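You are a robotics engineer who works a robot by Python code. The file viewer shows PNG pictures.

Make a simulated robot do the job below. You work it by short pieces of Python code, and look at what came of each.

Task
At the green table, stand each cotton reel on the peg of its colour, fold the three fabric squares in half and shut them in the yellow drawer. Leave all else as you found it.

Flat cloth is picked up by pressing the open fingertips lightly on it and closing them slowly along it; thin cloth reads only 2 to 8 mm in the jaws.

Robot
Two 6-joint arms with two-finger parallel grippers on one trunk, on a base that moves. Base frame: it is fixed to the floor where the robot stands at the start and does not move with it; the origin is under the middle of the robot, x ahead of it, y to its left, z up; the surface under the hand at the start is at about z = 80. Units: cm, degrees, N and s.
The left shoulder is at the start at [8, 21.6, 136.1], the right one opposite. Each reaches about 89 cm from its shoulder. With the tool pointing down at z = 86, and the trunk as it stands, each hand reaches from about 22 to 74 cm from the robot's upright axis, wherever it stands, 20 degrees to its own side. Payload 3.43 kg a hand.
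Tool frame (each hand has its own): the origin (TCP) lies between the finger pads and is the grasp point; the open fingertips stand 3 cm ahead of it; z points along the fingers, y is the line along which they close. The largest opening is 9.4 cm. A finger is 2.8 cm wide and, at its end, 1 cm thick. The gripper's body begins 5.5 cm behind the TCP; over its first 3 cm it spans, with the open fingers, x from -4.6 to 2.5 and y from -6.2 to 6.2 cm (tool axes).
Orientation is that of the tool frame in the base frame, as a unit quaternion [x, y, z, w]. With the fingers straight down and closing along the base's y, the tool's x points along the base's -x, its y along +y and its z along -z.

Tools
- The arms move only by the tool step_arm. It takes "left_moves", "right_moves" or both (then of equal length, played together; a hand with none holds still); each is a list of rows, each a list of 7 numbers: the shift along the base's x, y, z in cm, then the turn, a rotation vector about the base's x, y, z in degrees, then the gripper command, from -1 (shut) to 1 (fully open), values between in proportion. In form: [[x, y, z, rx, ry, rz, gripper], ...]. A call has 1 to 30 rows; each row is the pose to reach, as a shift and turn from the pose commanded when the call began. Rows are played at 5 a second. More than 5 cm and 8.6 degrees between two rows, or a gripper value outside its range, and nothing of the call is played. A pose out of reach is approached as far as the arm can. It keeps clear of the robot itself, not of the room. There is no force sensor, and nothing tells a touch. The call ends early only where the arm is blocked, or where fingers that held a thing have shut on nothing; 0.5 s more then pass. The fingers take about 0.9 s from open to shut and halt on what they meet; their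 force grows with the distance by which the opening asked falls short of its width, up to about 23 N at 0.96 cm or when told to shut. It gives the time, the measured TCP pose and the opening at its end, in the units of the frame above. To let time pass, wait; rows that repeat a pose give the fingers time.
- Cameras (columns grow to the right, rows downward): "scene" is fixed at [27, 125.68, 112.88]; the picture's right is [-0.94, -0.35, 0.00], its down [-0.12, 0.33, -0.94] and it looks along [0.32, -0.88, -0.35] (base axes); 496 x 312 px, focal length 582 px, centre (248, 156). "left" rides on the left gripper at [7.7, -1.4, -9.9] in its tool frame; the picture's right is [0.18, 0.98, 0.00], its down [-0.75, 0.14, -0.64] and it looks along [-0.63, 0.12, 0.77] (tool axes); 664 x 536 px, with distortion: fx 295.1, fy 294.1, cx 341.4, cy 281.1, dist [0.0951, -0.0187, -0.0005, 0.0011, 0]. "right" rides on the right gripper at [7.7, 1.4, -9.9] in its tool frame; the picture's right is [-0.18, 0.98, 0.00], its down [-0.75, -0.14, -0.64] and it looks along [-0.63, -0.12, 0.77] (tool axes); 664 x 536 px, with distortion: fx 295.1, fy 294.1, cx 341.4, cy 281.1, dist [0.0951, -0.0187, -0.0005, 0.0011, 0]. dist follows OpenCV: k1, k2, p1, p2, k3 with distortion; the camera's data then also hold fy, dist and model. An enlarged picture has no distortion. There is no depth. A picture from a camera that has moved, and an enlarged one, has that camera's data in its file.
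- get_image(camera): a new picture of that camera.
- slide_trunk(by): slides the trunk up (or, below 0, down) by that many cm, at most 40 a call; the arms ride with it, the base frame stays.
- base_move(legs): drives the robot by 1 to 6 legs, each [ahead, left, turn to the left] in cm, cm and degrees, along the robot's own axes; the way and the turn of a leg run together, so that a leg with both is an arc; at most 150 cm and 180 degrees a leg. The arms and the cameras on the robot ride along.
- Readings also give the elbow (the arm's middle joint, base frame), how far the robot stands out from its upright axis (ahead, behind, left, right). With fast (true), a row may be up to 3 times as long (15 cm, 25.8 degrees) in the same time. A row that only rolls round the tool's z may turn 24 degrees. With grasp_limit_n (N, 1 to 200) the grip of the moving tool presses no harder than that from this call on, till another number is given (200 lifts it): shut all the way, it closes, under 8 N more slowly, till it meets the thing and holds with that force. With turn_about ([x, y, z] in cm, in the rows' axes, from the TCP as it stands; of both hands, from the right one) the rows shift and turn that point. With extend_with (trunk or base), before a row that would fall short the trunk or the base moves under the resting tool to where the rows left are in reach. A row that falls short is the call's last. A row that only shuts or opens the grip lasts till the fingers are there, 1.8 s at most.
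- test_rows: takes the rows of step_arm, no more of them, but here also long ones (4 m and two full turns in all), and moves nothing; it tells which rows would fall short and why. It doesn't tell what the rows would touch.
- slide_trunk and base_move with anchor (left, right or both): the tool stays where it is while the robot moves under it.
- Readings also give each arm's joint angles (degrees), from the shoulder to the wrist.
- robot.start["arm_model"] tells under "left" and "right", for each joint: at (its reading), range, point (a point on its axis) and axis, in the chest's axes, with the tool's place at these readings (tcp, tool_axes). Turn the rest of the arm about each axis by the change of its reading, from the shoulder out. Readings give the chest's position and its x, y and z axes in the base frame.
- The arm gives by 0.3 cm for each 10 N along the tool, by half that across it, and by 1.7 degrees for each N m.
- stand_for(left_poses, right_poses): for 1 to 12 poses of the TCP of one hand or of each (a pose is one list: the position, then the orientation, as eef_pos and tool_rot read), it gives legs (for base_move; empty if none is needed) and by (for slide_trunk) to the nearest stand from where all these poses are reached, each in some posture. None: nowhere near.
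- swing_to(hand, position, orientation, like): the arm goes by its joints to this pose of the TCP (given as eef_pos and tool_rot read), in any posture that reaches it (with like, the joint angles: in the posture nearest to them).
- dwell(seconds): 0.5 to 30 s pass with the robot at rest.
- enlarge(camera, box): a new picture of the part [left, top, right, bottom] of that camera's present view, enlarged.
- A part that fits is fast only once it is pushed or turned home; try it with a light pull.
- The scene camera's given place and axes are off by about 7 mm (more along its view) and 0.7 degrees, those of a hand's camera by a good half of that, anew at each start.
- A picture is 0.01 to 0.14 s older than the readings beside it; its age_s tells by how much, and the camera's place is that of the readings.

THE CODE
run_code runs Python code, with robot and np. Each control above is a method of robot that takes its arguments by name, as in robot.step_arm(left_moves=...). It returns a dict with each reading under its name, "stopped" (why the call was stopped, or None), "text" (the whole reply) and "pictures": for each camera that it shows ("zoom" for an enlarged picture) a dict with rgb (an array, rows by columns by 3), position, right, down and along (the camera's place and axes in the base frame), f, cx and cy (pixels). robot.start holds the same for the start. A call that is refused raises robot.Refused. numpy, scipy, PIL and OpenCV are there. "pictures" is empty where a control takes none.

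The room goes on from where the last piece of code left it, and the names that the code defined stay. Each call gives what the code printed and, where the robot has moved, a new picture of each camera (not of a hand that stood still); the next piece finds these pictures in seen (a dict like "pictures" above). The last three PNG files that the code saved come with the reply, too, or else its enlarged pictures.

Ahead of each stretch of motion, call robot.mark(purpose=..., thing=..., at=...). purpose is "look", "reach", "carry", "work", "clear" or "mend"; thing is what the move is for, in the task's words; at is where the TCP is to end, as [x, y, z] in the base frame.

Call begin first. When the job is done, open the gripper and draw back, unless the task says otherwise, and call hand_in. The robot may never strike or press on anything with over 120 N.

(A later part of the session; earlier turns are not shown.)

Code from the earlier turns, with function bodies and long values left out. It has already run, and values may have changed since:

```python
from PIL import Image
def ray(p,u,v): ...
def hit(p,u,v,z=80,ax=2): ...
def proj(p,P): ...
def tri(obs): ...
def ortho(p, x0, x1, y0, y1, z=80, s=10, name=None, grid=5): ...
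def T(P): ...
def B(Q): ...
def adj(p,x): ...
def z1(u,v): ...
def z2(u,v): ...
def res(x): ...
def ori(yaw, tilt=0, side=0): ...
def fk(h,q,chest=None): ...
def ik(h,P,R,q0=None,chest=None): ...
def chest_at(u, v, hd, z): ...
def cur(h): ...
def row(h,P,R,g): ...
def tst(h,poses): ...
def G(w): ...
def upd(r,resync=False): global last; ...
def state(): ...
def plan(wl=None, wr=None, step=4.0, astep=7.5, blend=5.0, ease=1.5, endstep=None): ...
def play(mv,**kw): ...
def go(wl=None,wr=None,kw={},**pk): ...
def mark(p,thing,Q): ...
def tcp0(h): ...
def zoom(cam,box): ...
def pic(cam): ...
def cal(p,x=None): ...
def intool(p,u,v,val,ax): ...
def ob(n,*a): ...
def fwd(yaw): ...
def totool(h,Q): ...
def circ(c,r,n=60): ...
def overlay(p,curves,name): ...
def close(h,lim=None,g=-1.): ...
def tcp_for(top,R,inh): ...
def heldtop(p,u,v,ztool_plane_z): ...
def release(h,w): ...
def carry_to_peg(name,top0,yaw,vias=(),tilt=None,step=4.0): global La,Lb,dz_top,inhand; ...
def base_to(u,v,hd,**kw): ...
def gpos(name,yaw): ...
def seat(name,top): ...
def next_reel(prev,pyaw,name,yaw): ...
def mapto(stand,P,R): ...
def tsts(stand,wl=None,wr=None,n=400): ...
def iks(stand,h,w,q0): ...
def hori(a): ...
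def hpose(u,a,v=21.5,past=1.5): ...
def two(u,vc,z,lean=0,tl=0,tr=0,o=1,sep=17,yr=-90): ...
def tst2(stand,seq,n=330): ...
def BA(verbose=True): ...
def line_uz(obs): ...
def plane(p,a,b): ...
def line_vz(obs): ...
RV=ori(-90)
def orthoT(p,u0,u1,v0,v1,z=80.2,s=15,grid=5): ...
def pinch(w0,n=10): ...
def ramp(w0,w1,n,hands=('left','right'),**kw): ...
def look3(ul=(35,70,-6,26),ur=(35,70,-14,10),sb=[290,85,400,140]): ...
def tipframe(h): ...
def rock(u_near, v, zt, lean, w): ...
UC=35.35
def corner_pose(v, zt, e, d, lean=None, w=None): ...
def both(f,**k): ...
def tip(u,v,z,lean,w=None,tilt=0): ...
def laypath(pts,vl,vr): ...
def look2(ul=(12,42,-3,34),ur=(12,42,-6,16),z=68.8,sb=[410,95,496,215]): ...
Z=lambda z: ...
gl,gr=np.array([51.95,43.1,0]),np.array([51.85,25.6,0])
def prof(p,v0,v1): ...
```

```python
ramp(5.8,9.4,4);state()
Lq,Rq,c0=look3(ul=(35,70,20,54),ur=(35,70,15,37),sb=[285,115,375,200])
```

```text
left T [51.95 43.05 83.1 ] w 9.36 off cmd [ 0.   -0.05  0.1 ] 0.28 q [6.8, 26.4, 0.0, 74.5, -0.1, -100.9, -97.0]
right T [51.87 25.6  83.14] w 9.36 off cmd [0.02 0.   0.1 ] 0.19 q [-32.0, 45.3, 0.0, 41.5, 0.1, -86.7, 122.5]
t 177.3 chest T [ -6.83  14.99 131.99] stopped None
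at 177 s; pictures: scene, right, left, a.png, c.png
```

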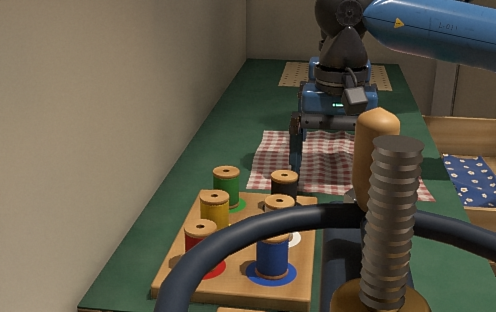

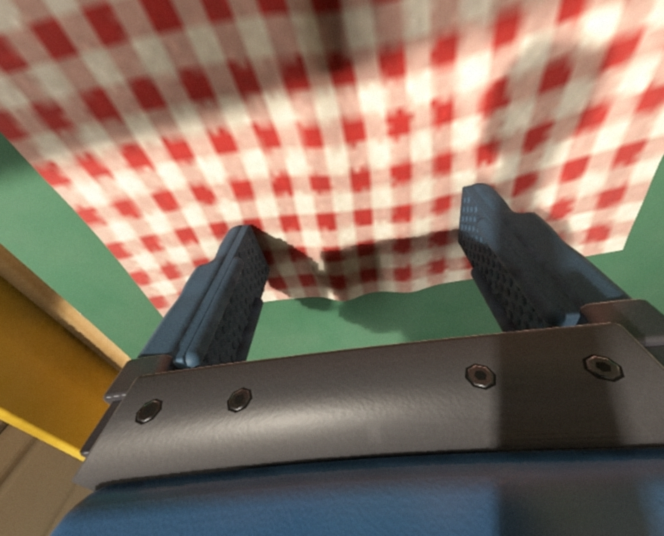

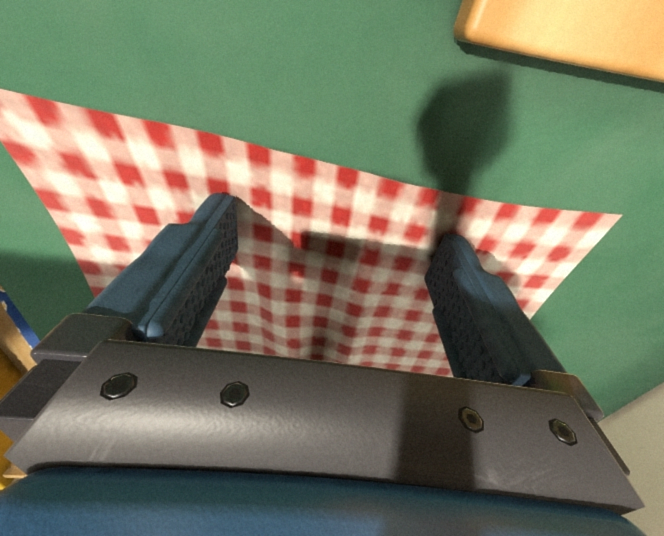

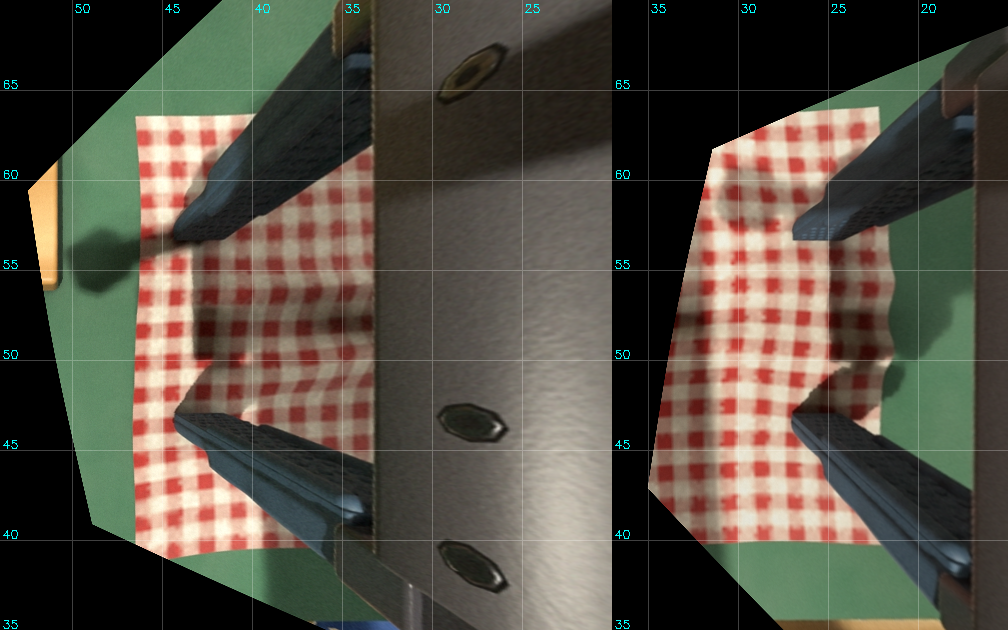

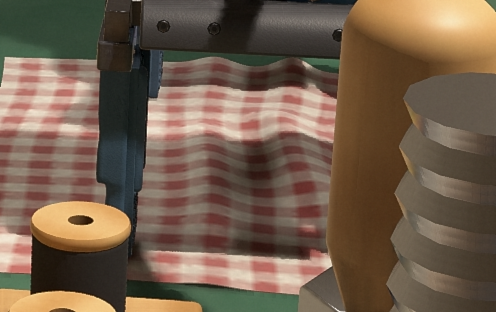

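```python
al,ar=np.array([48.65,43.1,0]),np.array([49.15,25.6,0])
mark('reach','checked fabric square',al+Z(83))
go([(gl+Z(84.4),RV,None),(al+Z(84.4),RV,None),(al+Z(82.98),RV,None)],[(gr+Z(84.4),RV,None),(ar+Z(84.4),RV,None),(ar+Z(83.02),RV,None)],step=1.2,blend=.7,ease=1.5)
vl,vr=35.1,17.6
mark('work','checked fabric square',(33.8,vl,83))
go([((44.2,vl,82.98),RV,None),((33.8,vl,82.98),RV,None)],[((44.5,vr,83.02),RV,None),((33.8,vr,83.02),RV,None)],step=1.1,blend=2.5,ease=1.5);state()
Lq,Rq,c0=look3(ul=(25,55,12,46),ur=(25,55,7,29),sb=[320,110,480,200])
```

```text
left T [33.88 35.12 83.05] w 9.41 off cmd [0.08 0.02 0.07] 0.7 q [-3.1, -3.2, 0.0, 114.2, -0.1, -110.5, -87.2]
right T [33.93 17.52 83.09] w 9.41 off cmd [ 0.13 -0.08  0.07] 0.57 q [-36.1, 8.6, 0.0, 100.5, -0.2, -108.6, 126.7]
t 183.4 chest T [ -6.78  14.99 131.99] stopped None
at 184 s; pictures: scene, right, left, a.png, c.png
```

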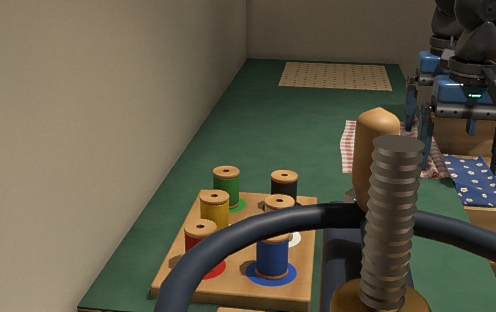

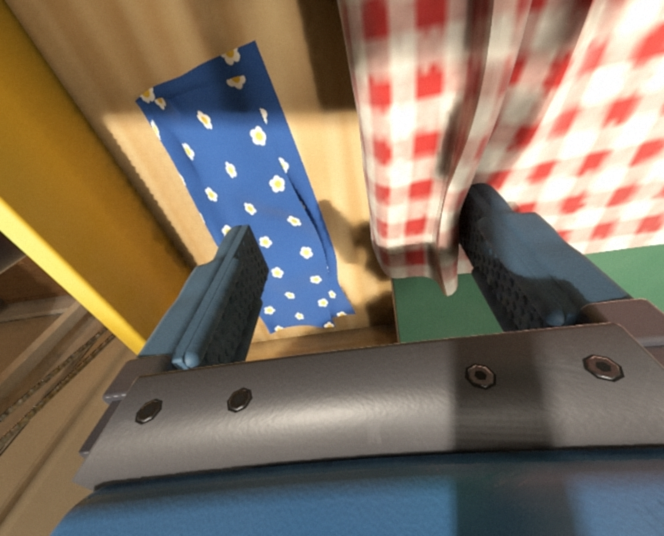

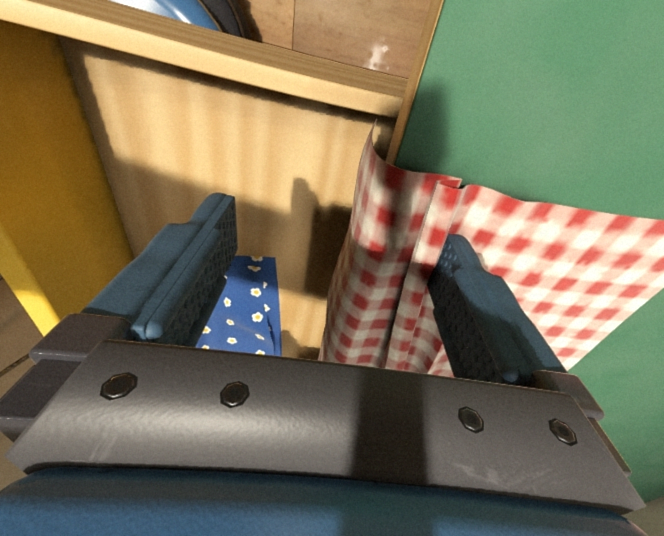

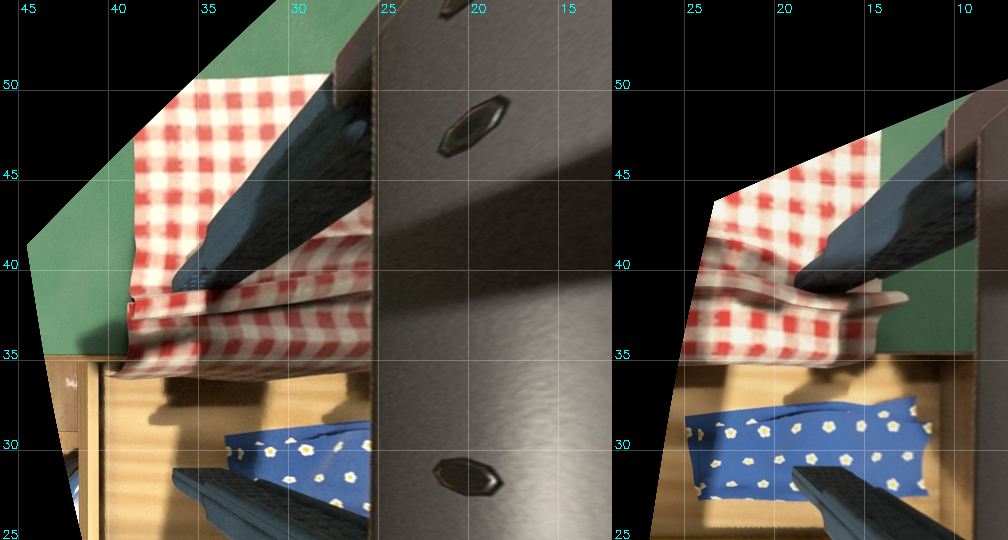

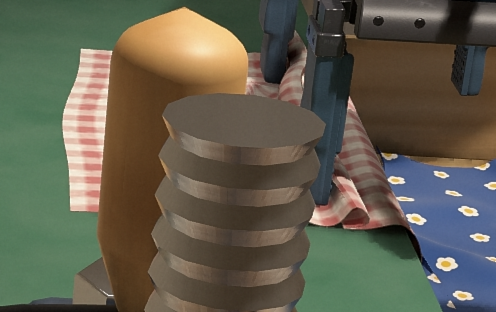

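```python
c=zoom('scene',[395,150,455,195]);a=zoom('left',[330,110,560,300]);b=zoom('right',[330,0,600,310])
```

```text
at 184 s; pictures: 400_zoom.png, 401_zoom.png, 402_zoom.png
```

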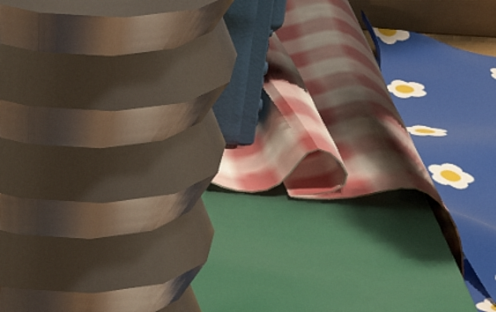

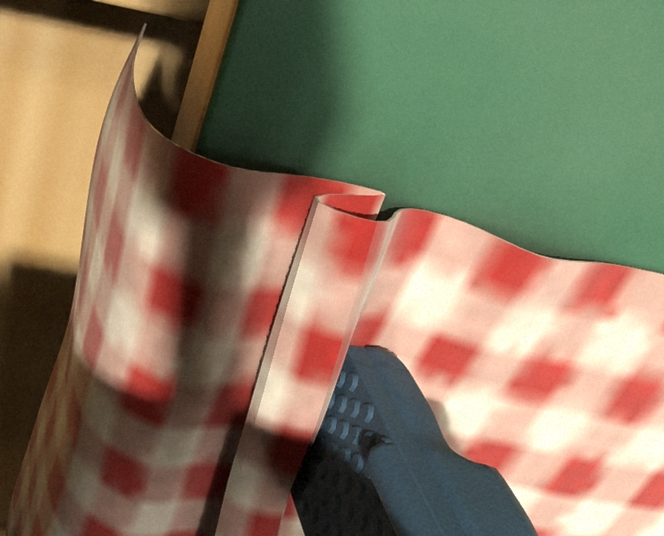

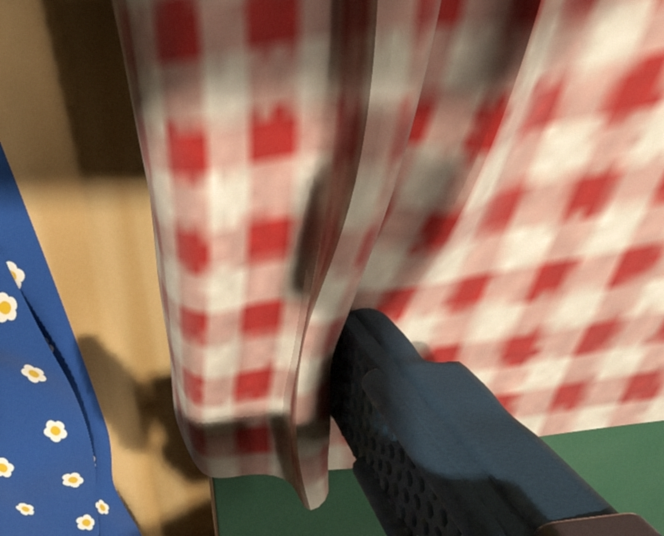

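```python
mark('work','checked fabric square',(31.1,vl,83))
go([((31.1,vl,82.98),RV,None)],[((31.1,vr,83.02),RV,None)],step=.5,ease=1);state()
Lq,Rq,c0=look3(ul=(25,55,12,46),ur=(25,55,7,29),sb=[385,120,475,200])
a=zoom('left',[330,110,560,300]);Image.fromarray(a['rgb']).save('b.png')
```

```text
left T [31.18 35.11 83.06] w 9.41 off cmd [0.08 0.01 0.08] 0.58 q [-3.3, -7.4, 0.0, 118.5, -0.1, -110.6, -87.0]
right T [31.23 17.57 83.09] w 9.41 off cmd [ 0.12 -0.03  0.07] 0.48 q [-38.6, 5.4, 0.0, 104.6, -0.2, -109.5, 129.1]
t 186.2 chest T [ -6.79  14.99 131.99] stopped None
at 187 s; pictures: scene, right, left, a.png, c.png, b.png
```

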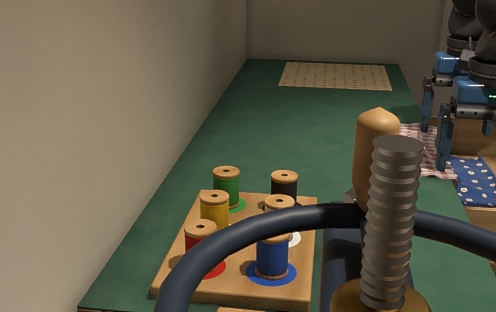

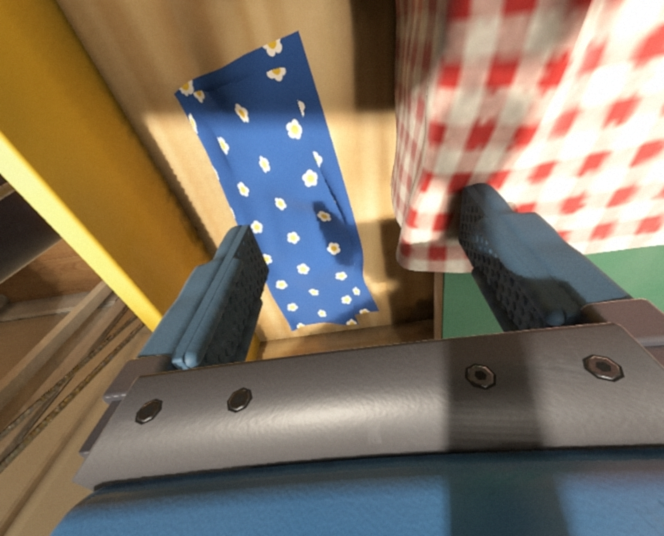

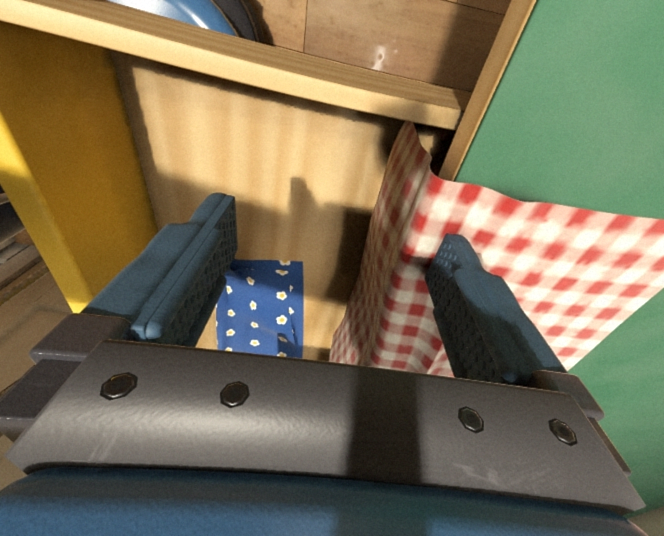

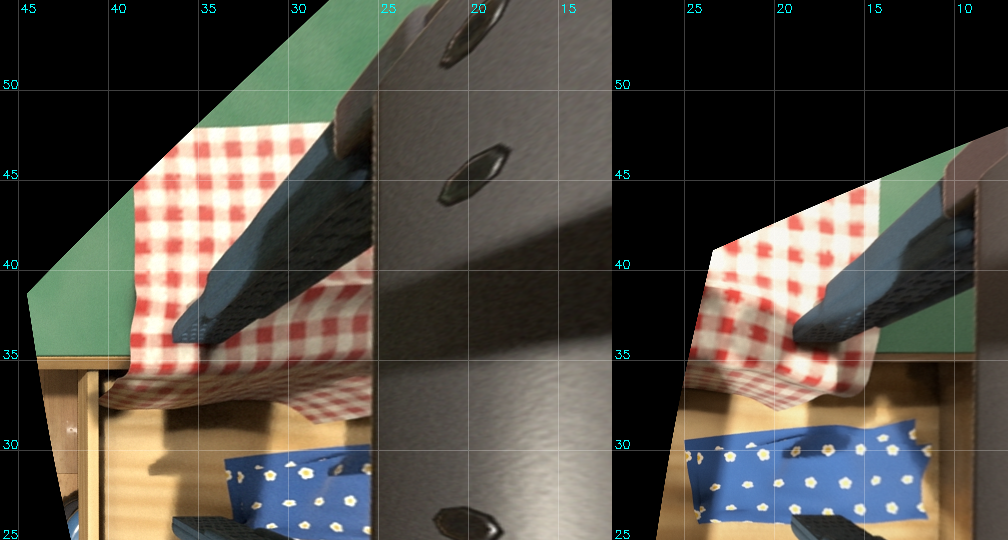

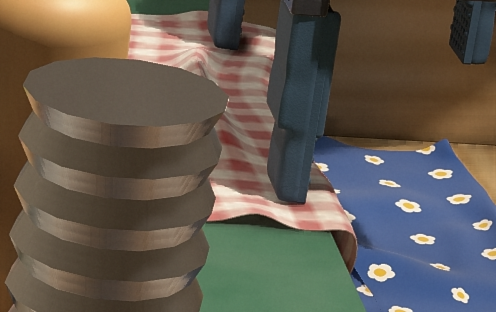

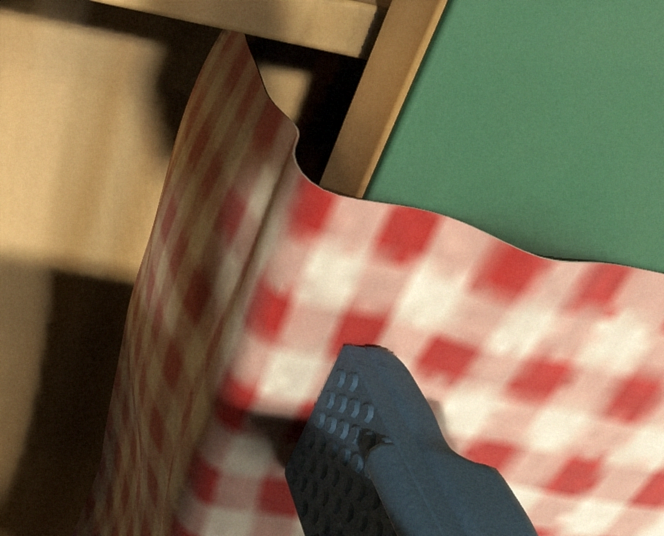

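```python
import inspect
state()
print(vl,vr,UC)
```

```text
left T [31.18 35.11 83.06] w 9.41 off cmd [0.08 0.01 0.08] 0.58 q [-3.3, -7.4, 0.0, 118.5, -0.1, -110.6, -87.0]
right T [31.23 17.57 83.09] w 9.41 off cmd [ 0.12 -0.03  0.07] 0.48 q [-38.6, 5.4, 0.0, 104.6, -0.2, -109.5, 129.1]
t 186.2 chest T [ -6.79  14.99 131.99] stopped None
35.1 17.6 35.35
at 187 s; pictures: none, as the robot has not moved
```

```python
Lq,Rq,c=look3(ul=(28,55,8,45),ur=(28,55,8,45),sb=[330,85,496,190])
Image.fromarray(np.hstack([Lq['rgb'],Rq['rgb']])).save('b.png')
```

```text
at 188 s; pictures: a.png, c.png, b.png
```

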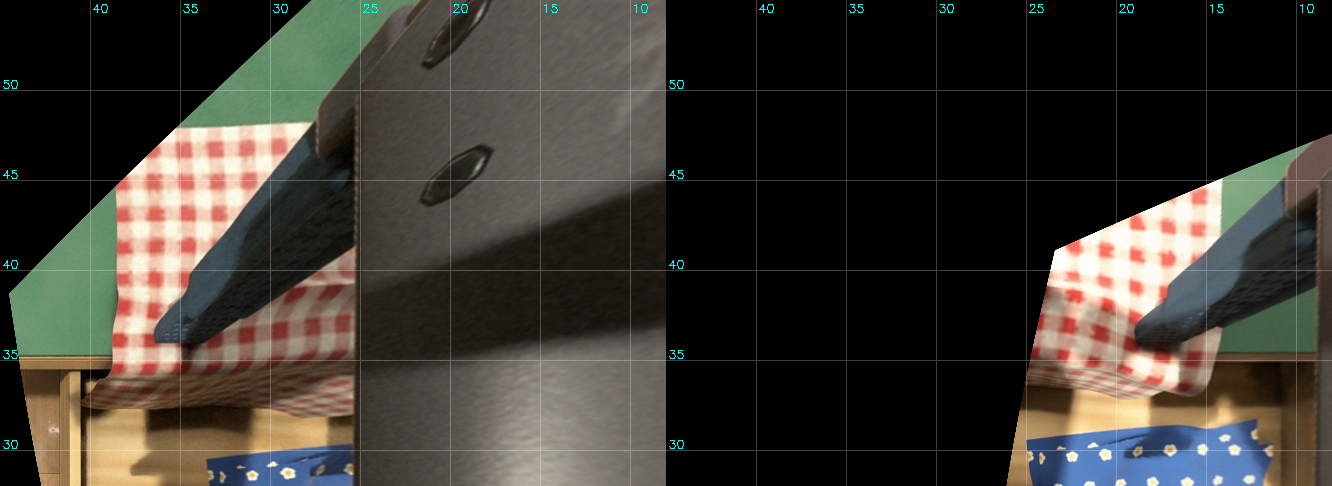

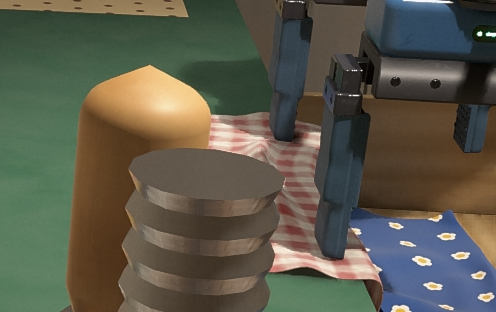

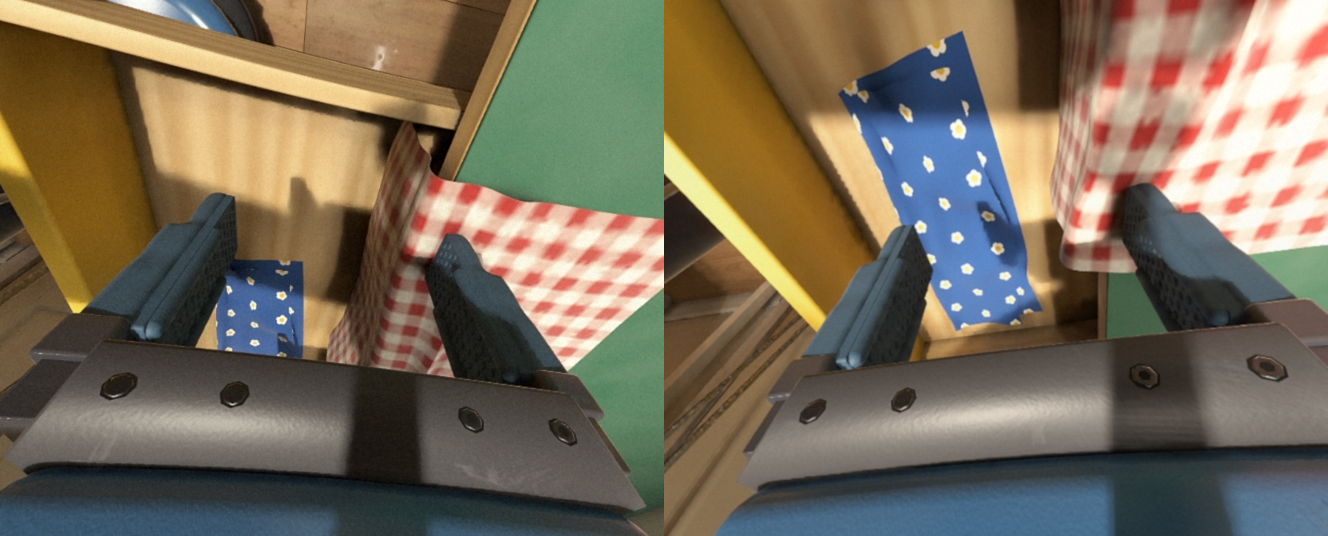

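```python
c=zoom('scene',[380,110,460,170]);
Image.fromarray(c['rgb']).resize((992,int(992*c['rgb'].shape[0]/c['rgb'].shape[1]))).save('c.png');print(c['rgb'].shape)
```

```text
(312, 496, 3)
at 188 s; pictures: c.png
```

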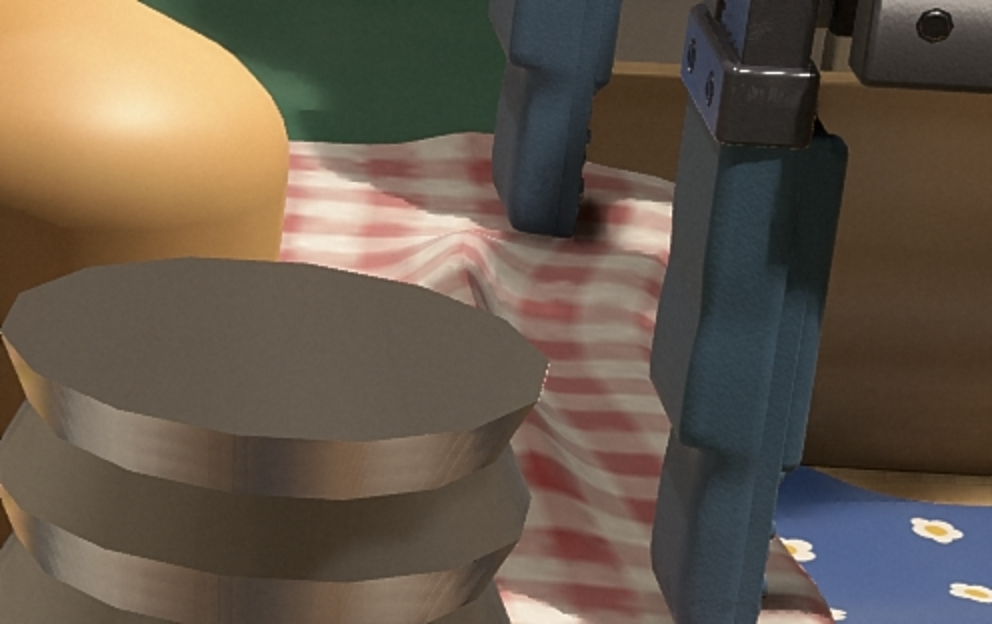

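```python
mark('reach','checked fabric square',[35.3,vl,84.2])
wl=[(np.array([31.3,vl,85.0]),RV,9.4),(np.array([35.0,vl,85.3]),RV,5.4),(np.array([35.15,vl,84.4]),RV,5.0)]
wr=[(np.array([31.3,vr,85.0]),RV,9.4),(np.array([35.4,vr,85.3]),RV,5.4),(np.array([35.55,vr,84.4]),RV,5.0)]
go(wl,wr,step=1.5,blend=1.2,ease=1);state()
Lq,Rq,c=look3(ul=(28,55,8,45),ur=(28,55,8,45),sb=[360,85,496,190])
Image.fromarray(np.hstack([Lq['rgb'],Rq['rgb']])).save('b.png')
```

```text
left T [35.11 35.11 84.4 ] w 5.04 off cmd [-0.04  0.01  0.  ] 0.06 q [-3.0, -0.3, 0.0, 113.7, 0.0, -113.3, -87.3]
right T [35.6  17.54 84.37] w 4.97 off cmd [ 0.05 -0.06 -0.03] 0.19 q [-34.6, 11.4, 0.0, 99.1, 0.1, -110.5, 125.2]
t 189.5 chest T [ -6.81  15.01 131.99] stopped None
at 189 s; pictures: scene, right, left, a.png, c.png, b.png
```

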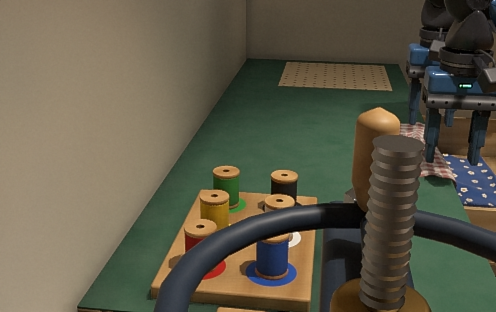

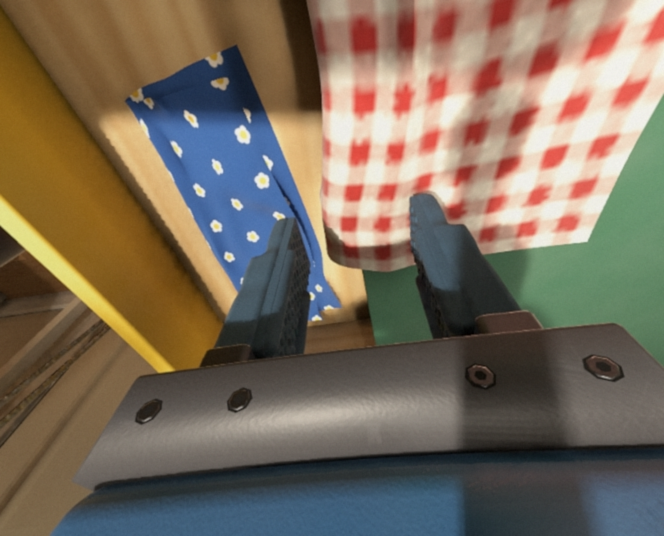

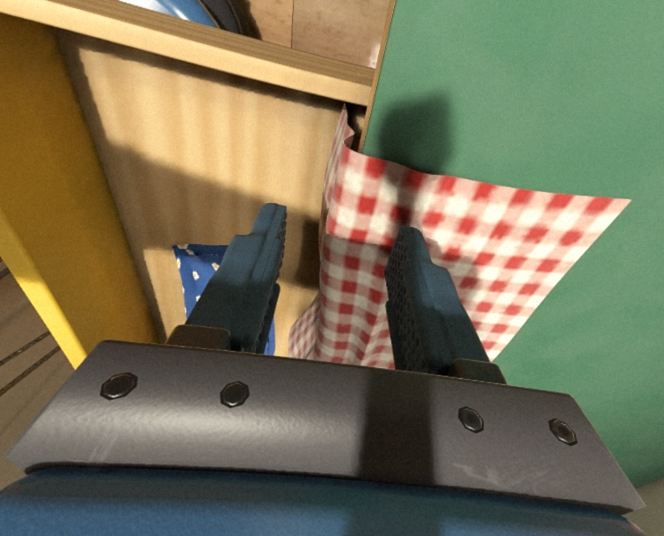

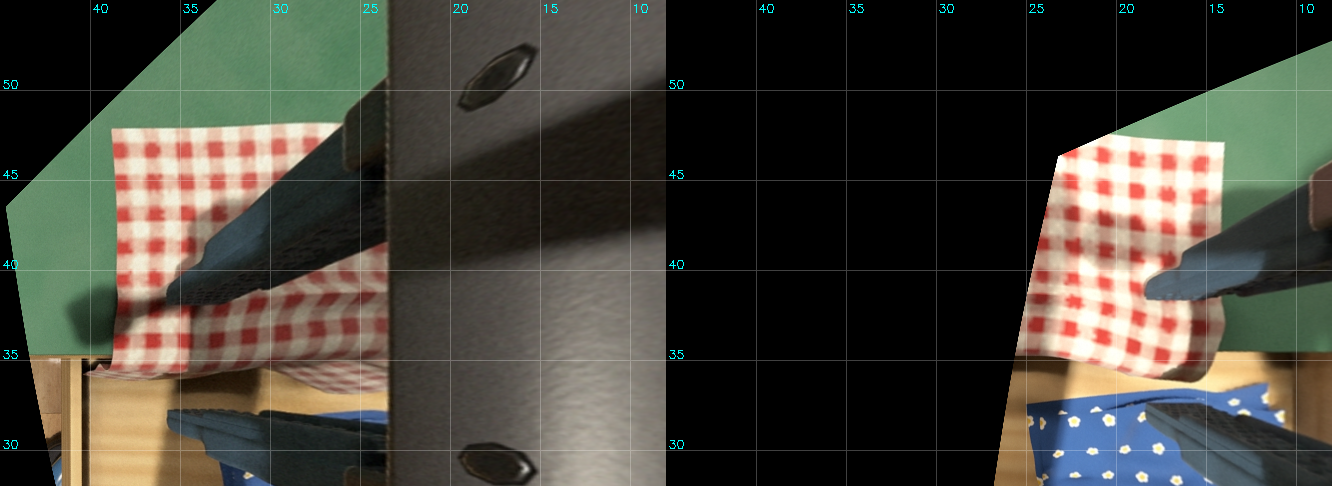

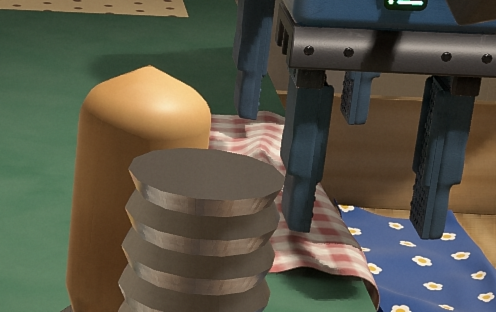

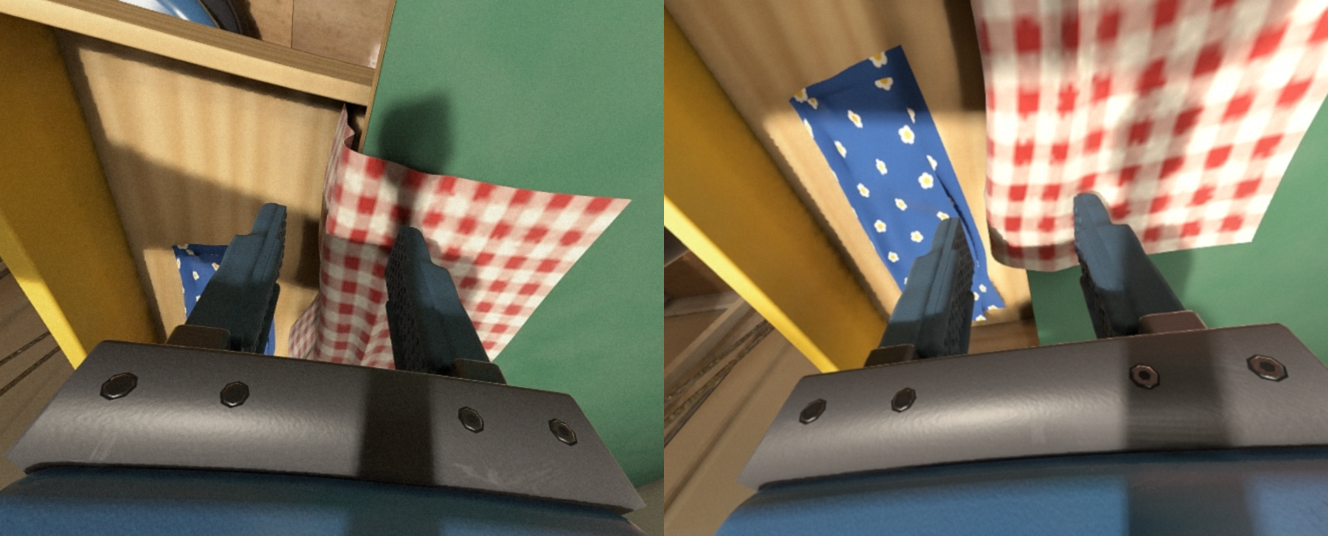

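```python
mark('work','checked fabric square',[35.0,vl,82.0])
def cp(v,zt,es): return [corner_pose(v,zt,es[0],0,4,4.9),corner_pose(v,zt,es[1],0,12,4.7),corner_pose(v,zt,es[2],0,22,4.3),corner_pose(v,zt,es[3],0,29,3.9),corner_pose(v,zt,es[3],1.38)]
wl=cp(vl,80.0,[2.2,2.25,2.3,2.3]);wr=cp(vr,80.04,[1.85,2.0,2.2,2.3])
go(wl,wr,step=.6,astep=4,blend=.2,ease=1);state()
Lq,Rq,c=look3(ul=(28,55,8,45),ur=(28,55,8,45),sb=[380,110,480,180])
```

```text
left T [34.8  35.09 82.03] w 2.5 off cmd [-0.15 -0.01  0.15] 0.23 q [-4.4, -19.3, 0.0, 121.4, -2.4, -71.2, -85.8]
right T [34.9  17.54 82.02] w 2.64 off cmd [-0.06 -0.06  0.1 ] 0.28 q [-45.8, -3.4, 0.0, 107.2, -22.1, -81.7, 135.3]
t 192.2 chest T [ -6.9   15.   131.98] stopped None
at 193 s; pictures: scene, right, left, a.png, c.png
```

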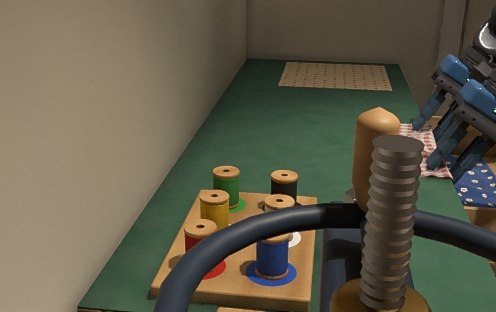

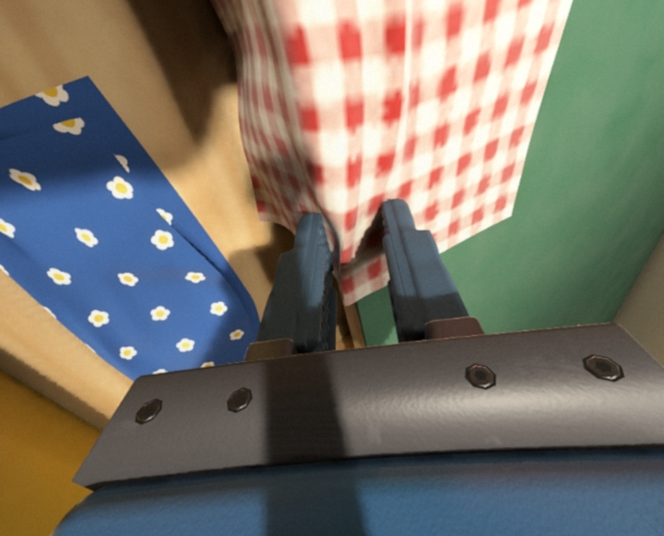

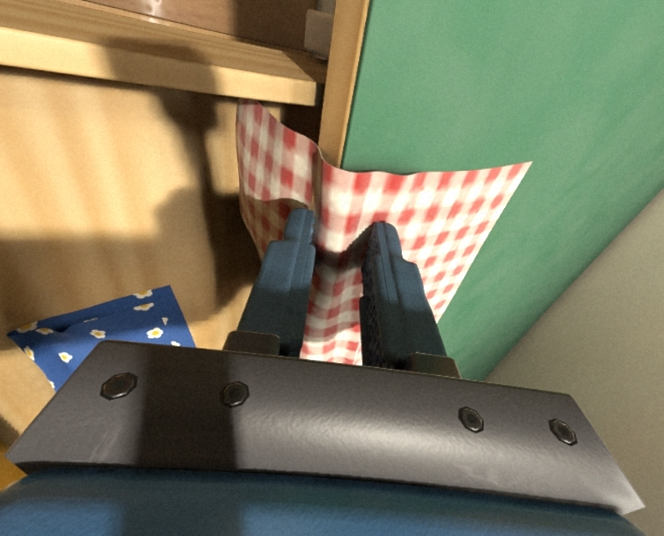

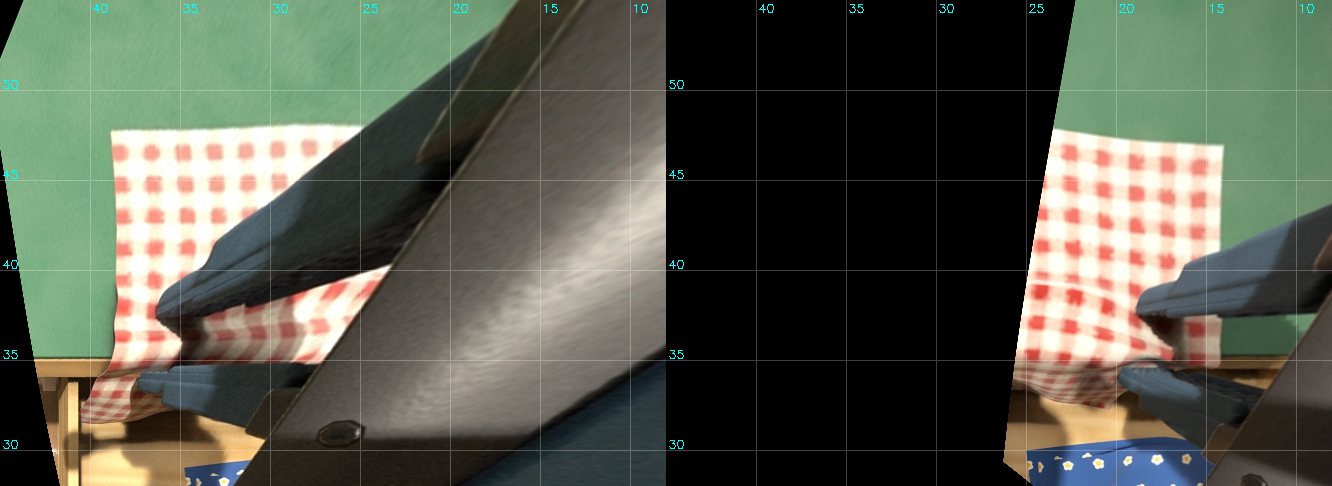

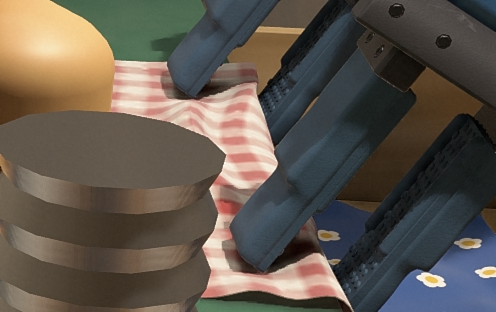

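```python
mark('work','checked fabric square',[33.8,vl,82.6])
wl,wr=both(lambda v,zt:[corner_pose(v,zt,1.15,0.69),corner_pose(v,zt+.03,0,0,31,0)])
play(plan(wl,wr,step=.25,ease=.3));state()
Lq,Rq,c=look3(ul=(28,55,8,45),ur=(28,55,8,45),sb=[380,110,480,180])
```

```text
left T [33.82 35.11 82.62] w 0.19 off cmd [0.02 0.01 0.02] 0.07 q [-4.4, -21.0, 0.0, 123.7, -2.2, -71.7, -85.8]
right T [33.87 17.53 82.66] w 0.5 off cmd [ 0.07 -0.07  0.02] 0.24 q [-47.3, -4.5, 0.0, 109.4, -22.7, -83.4, 136.0]
t 195.1 chest T [ -6.78  15.01 131.99] stopped None
at 195 s; pictures: scene, right, left, a.png, c.png
```

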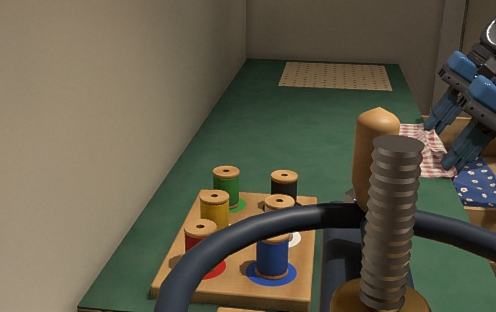

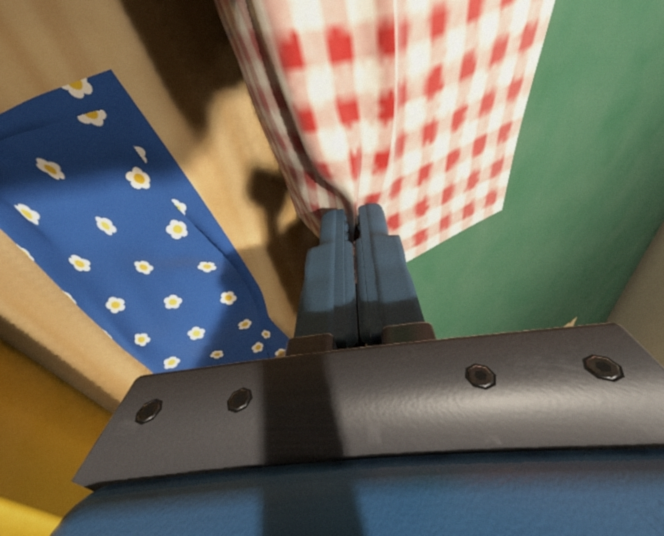

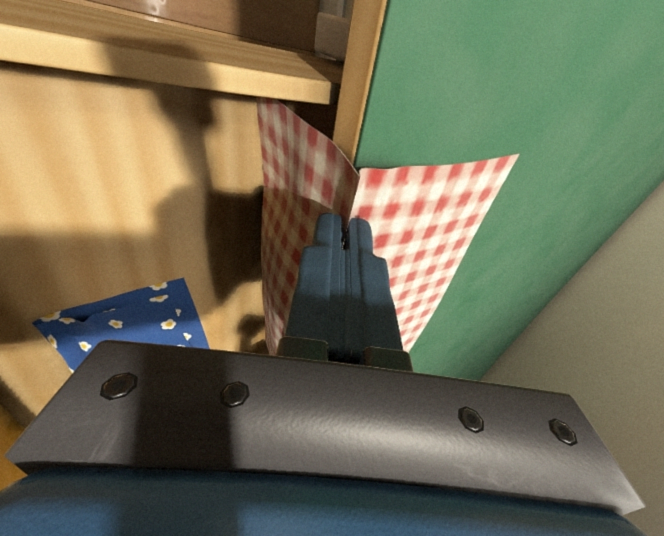

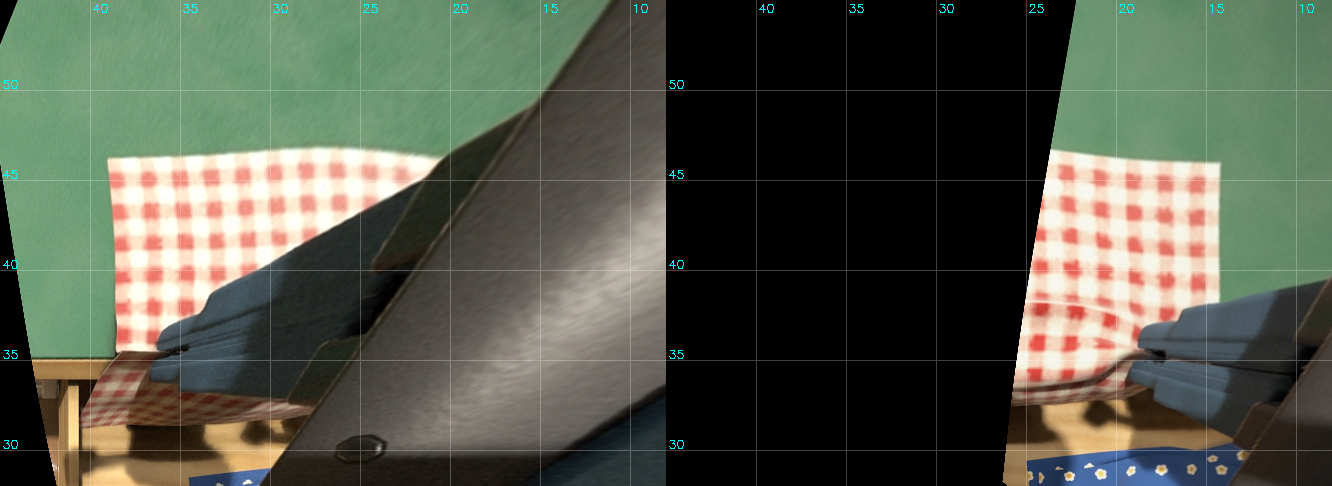

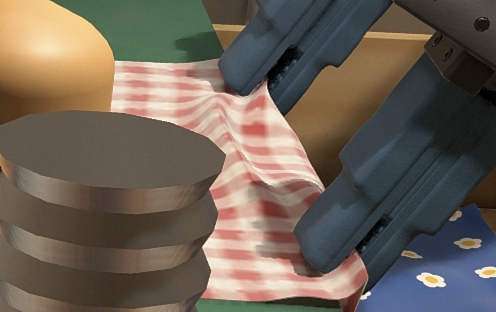

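```python
vl,vr=34.9,17.0
mark('work','checked fabric square',[29,vl,92.5])
wl=[tip(34.0,35.1,85,27),tip(30.0,vl,90.2,18)];wr=[tip(34.0,17.45,85,27),tip(30.0,vr,90.2,18)]
go(wl,wr,step=1.6,astep=4,blend=2.5,ease=1.5);state()
c=zoom('scene',[380,70,496,200]);Image.fromarray(c['rgb']).save('c.png')
```

```text
left T [29.1  34.9  93.04] w 0.19 off cmd [ 0.03  0.   -0.01] 0.24 q [-5.1, -14.5, 0.0, 142.4, -1.6, -110.0, -86.0]
right T [29.07 16.96 93.02] w 0.19 off cmd [-0.   -0.04 -0.03] 0.28 q [-47.3, 1.2, 0.0, 126.9, -14.8, -114.9, 129.7]
t 197.5 chest T [ -6.82  15.02 131.98] stopped None
at 198 s; pictures: scene, right, left, c.png
```

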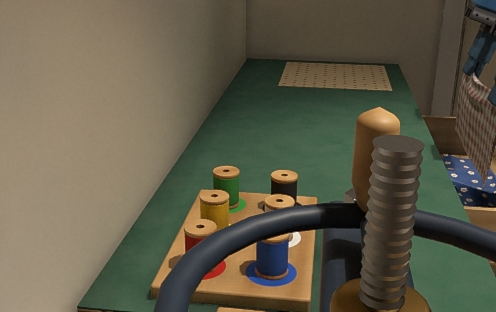

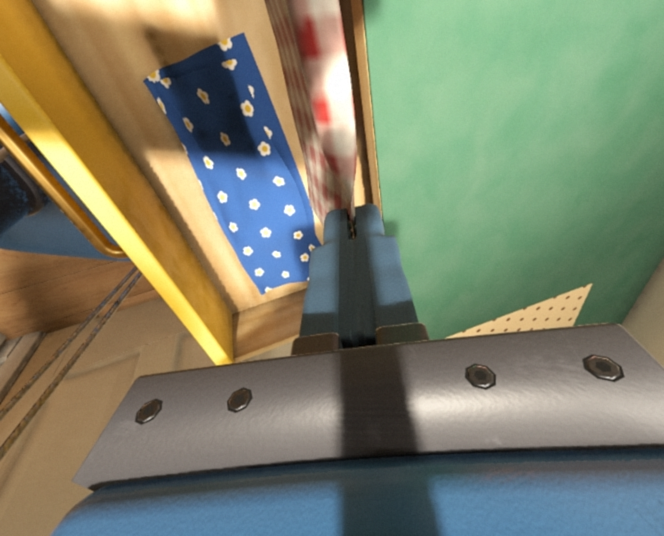

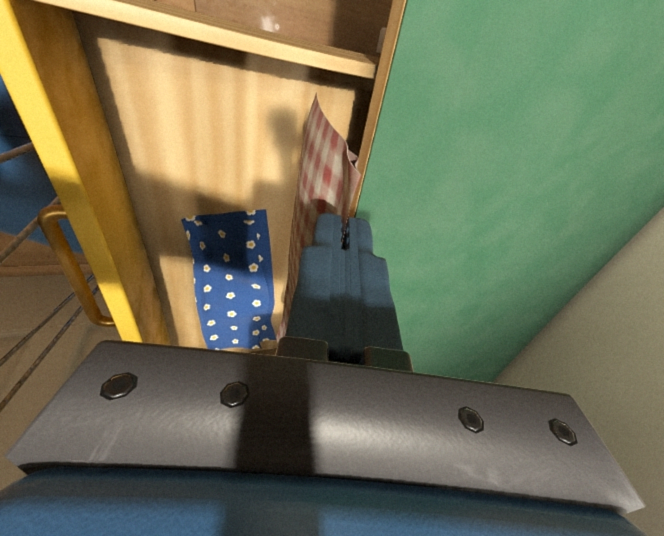

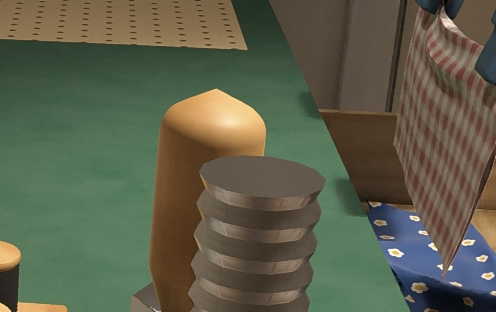

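```python
c=zoom('scene',[440,60,496,200]);
l=zoom('left',[250,60,400,240]);r=zoom('right',[230,0,420,240])
Image.fromarray(c['rgb']).save('c.png')
Image.fromarray(np.hstack([l['rgb'],r['rgb']])).save('b.png')
print(c['rgb'].shape,l['rgb'].shape)
```

```text
(312, 496, 3) (536, 664, 3)
at 199 s; pictures: c.png, b.png
```

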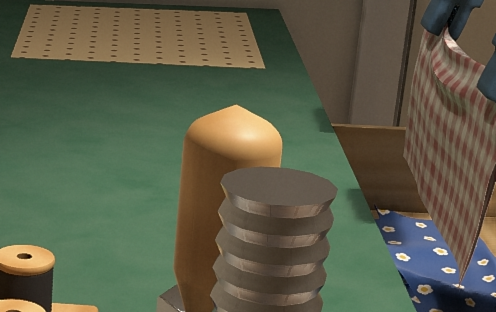

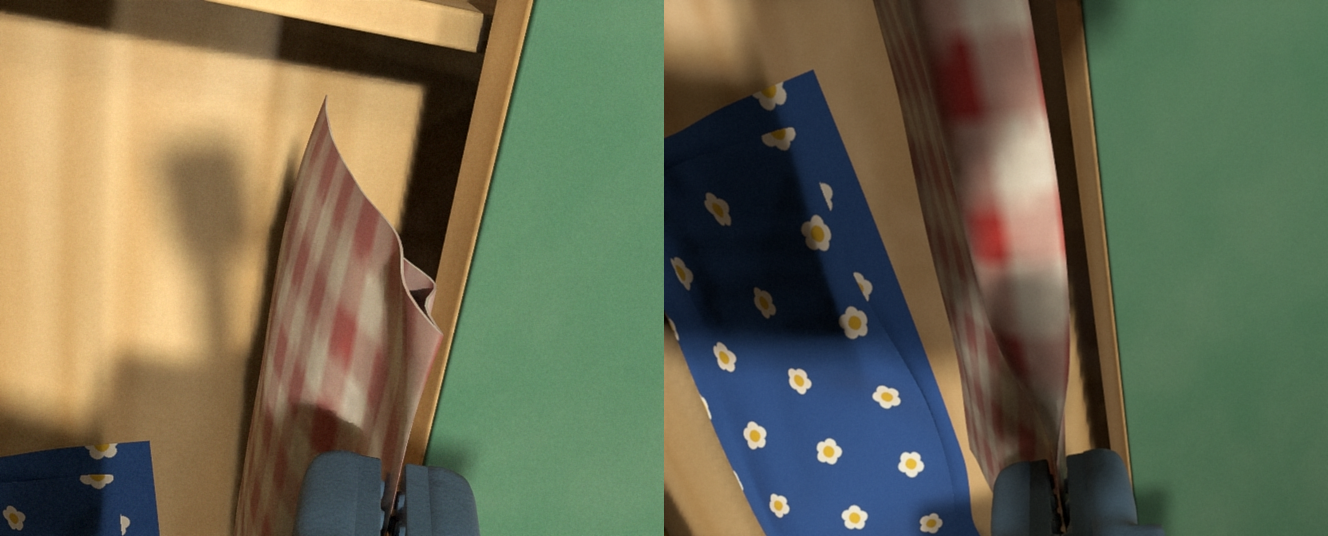

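```python
P,e=tri([(cal(c),460,287),(cal(l),325,96)]);print(T(P),e)
o,d=ray(cal(c),404,155);o=T(o);d=T(d);print(o+d*(13.7-o[1])/d[1])
```

```text
[31.54 38.84 78.99] [0.1, 0.1]
[30.6 13.7 79.4]
at 199 s; pictures: none, as the robot has not moved
```

```python
mark('carry','checked fabric square',[22.3,vl,73.2])
wl,wr=laypath([(32.3,82.5,18),(32.3,79.7,18),(29.8,78.0,17),(27,75.4,14),(24.6,72.6,10),(22.6,70.2,6)],vl,vr)
go(wl,wr,step=1.5,astep=4,blend=[2,.8,1.5,1.5,1.5],ease=1.5);state()
Lq,Rq,c=look2(ul=(12,42,8,42),ur=(12,42,-4,24))
```

```text
left T [22.31 34.85 73.14] w 0.19 off cmd [ 0.02 -0.05 -0.04] 0.15 q [-5.8, -25.7, 0.0, 114.9, -0.6, -83.4, -84.5]
right T [22.33 16.95 73.13] w 0.19 off cmd [ 0.05 -0.05 -0.05] 0.34 q [-50.8, -8.6, 0.0, 101.5, -4.6, -89.4, 141.1]
t 202.8 chest T [ -6.8   15.02 131.98] stopped None
at 203 s; pictures: scene, right, left, a.png, c.png
```

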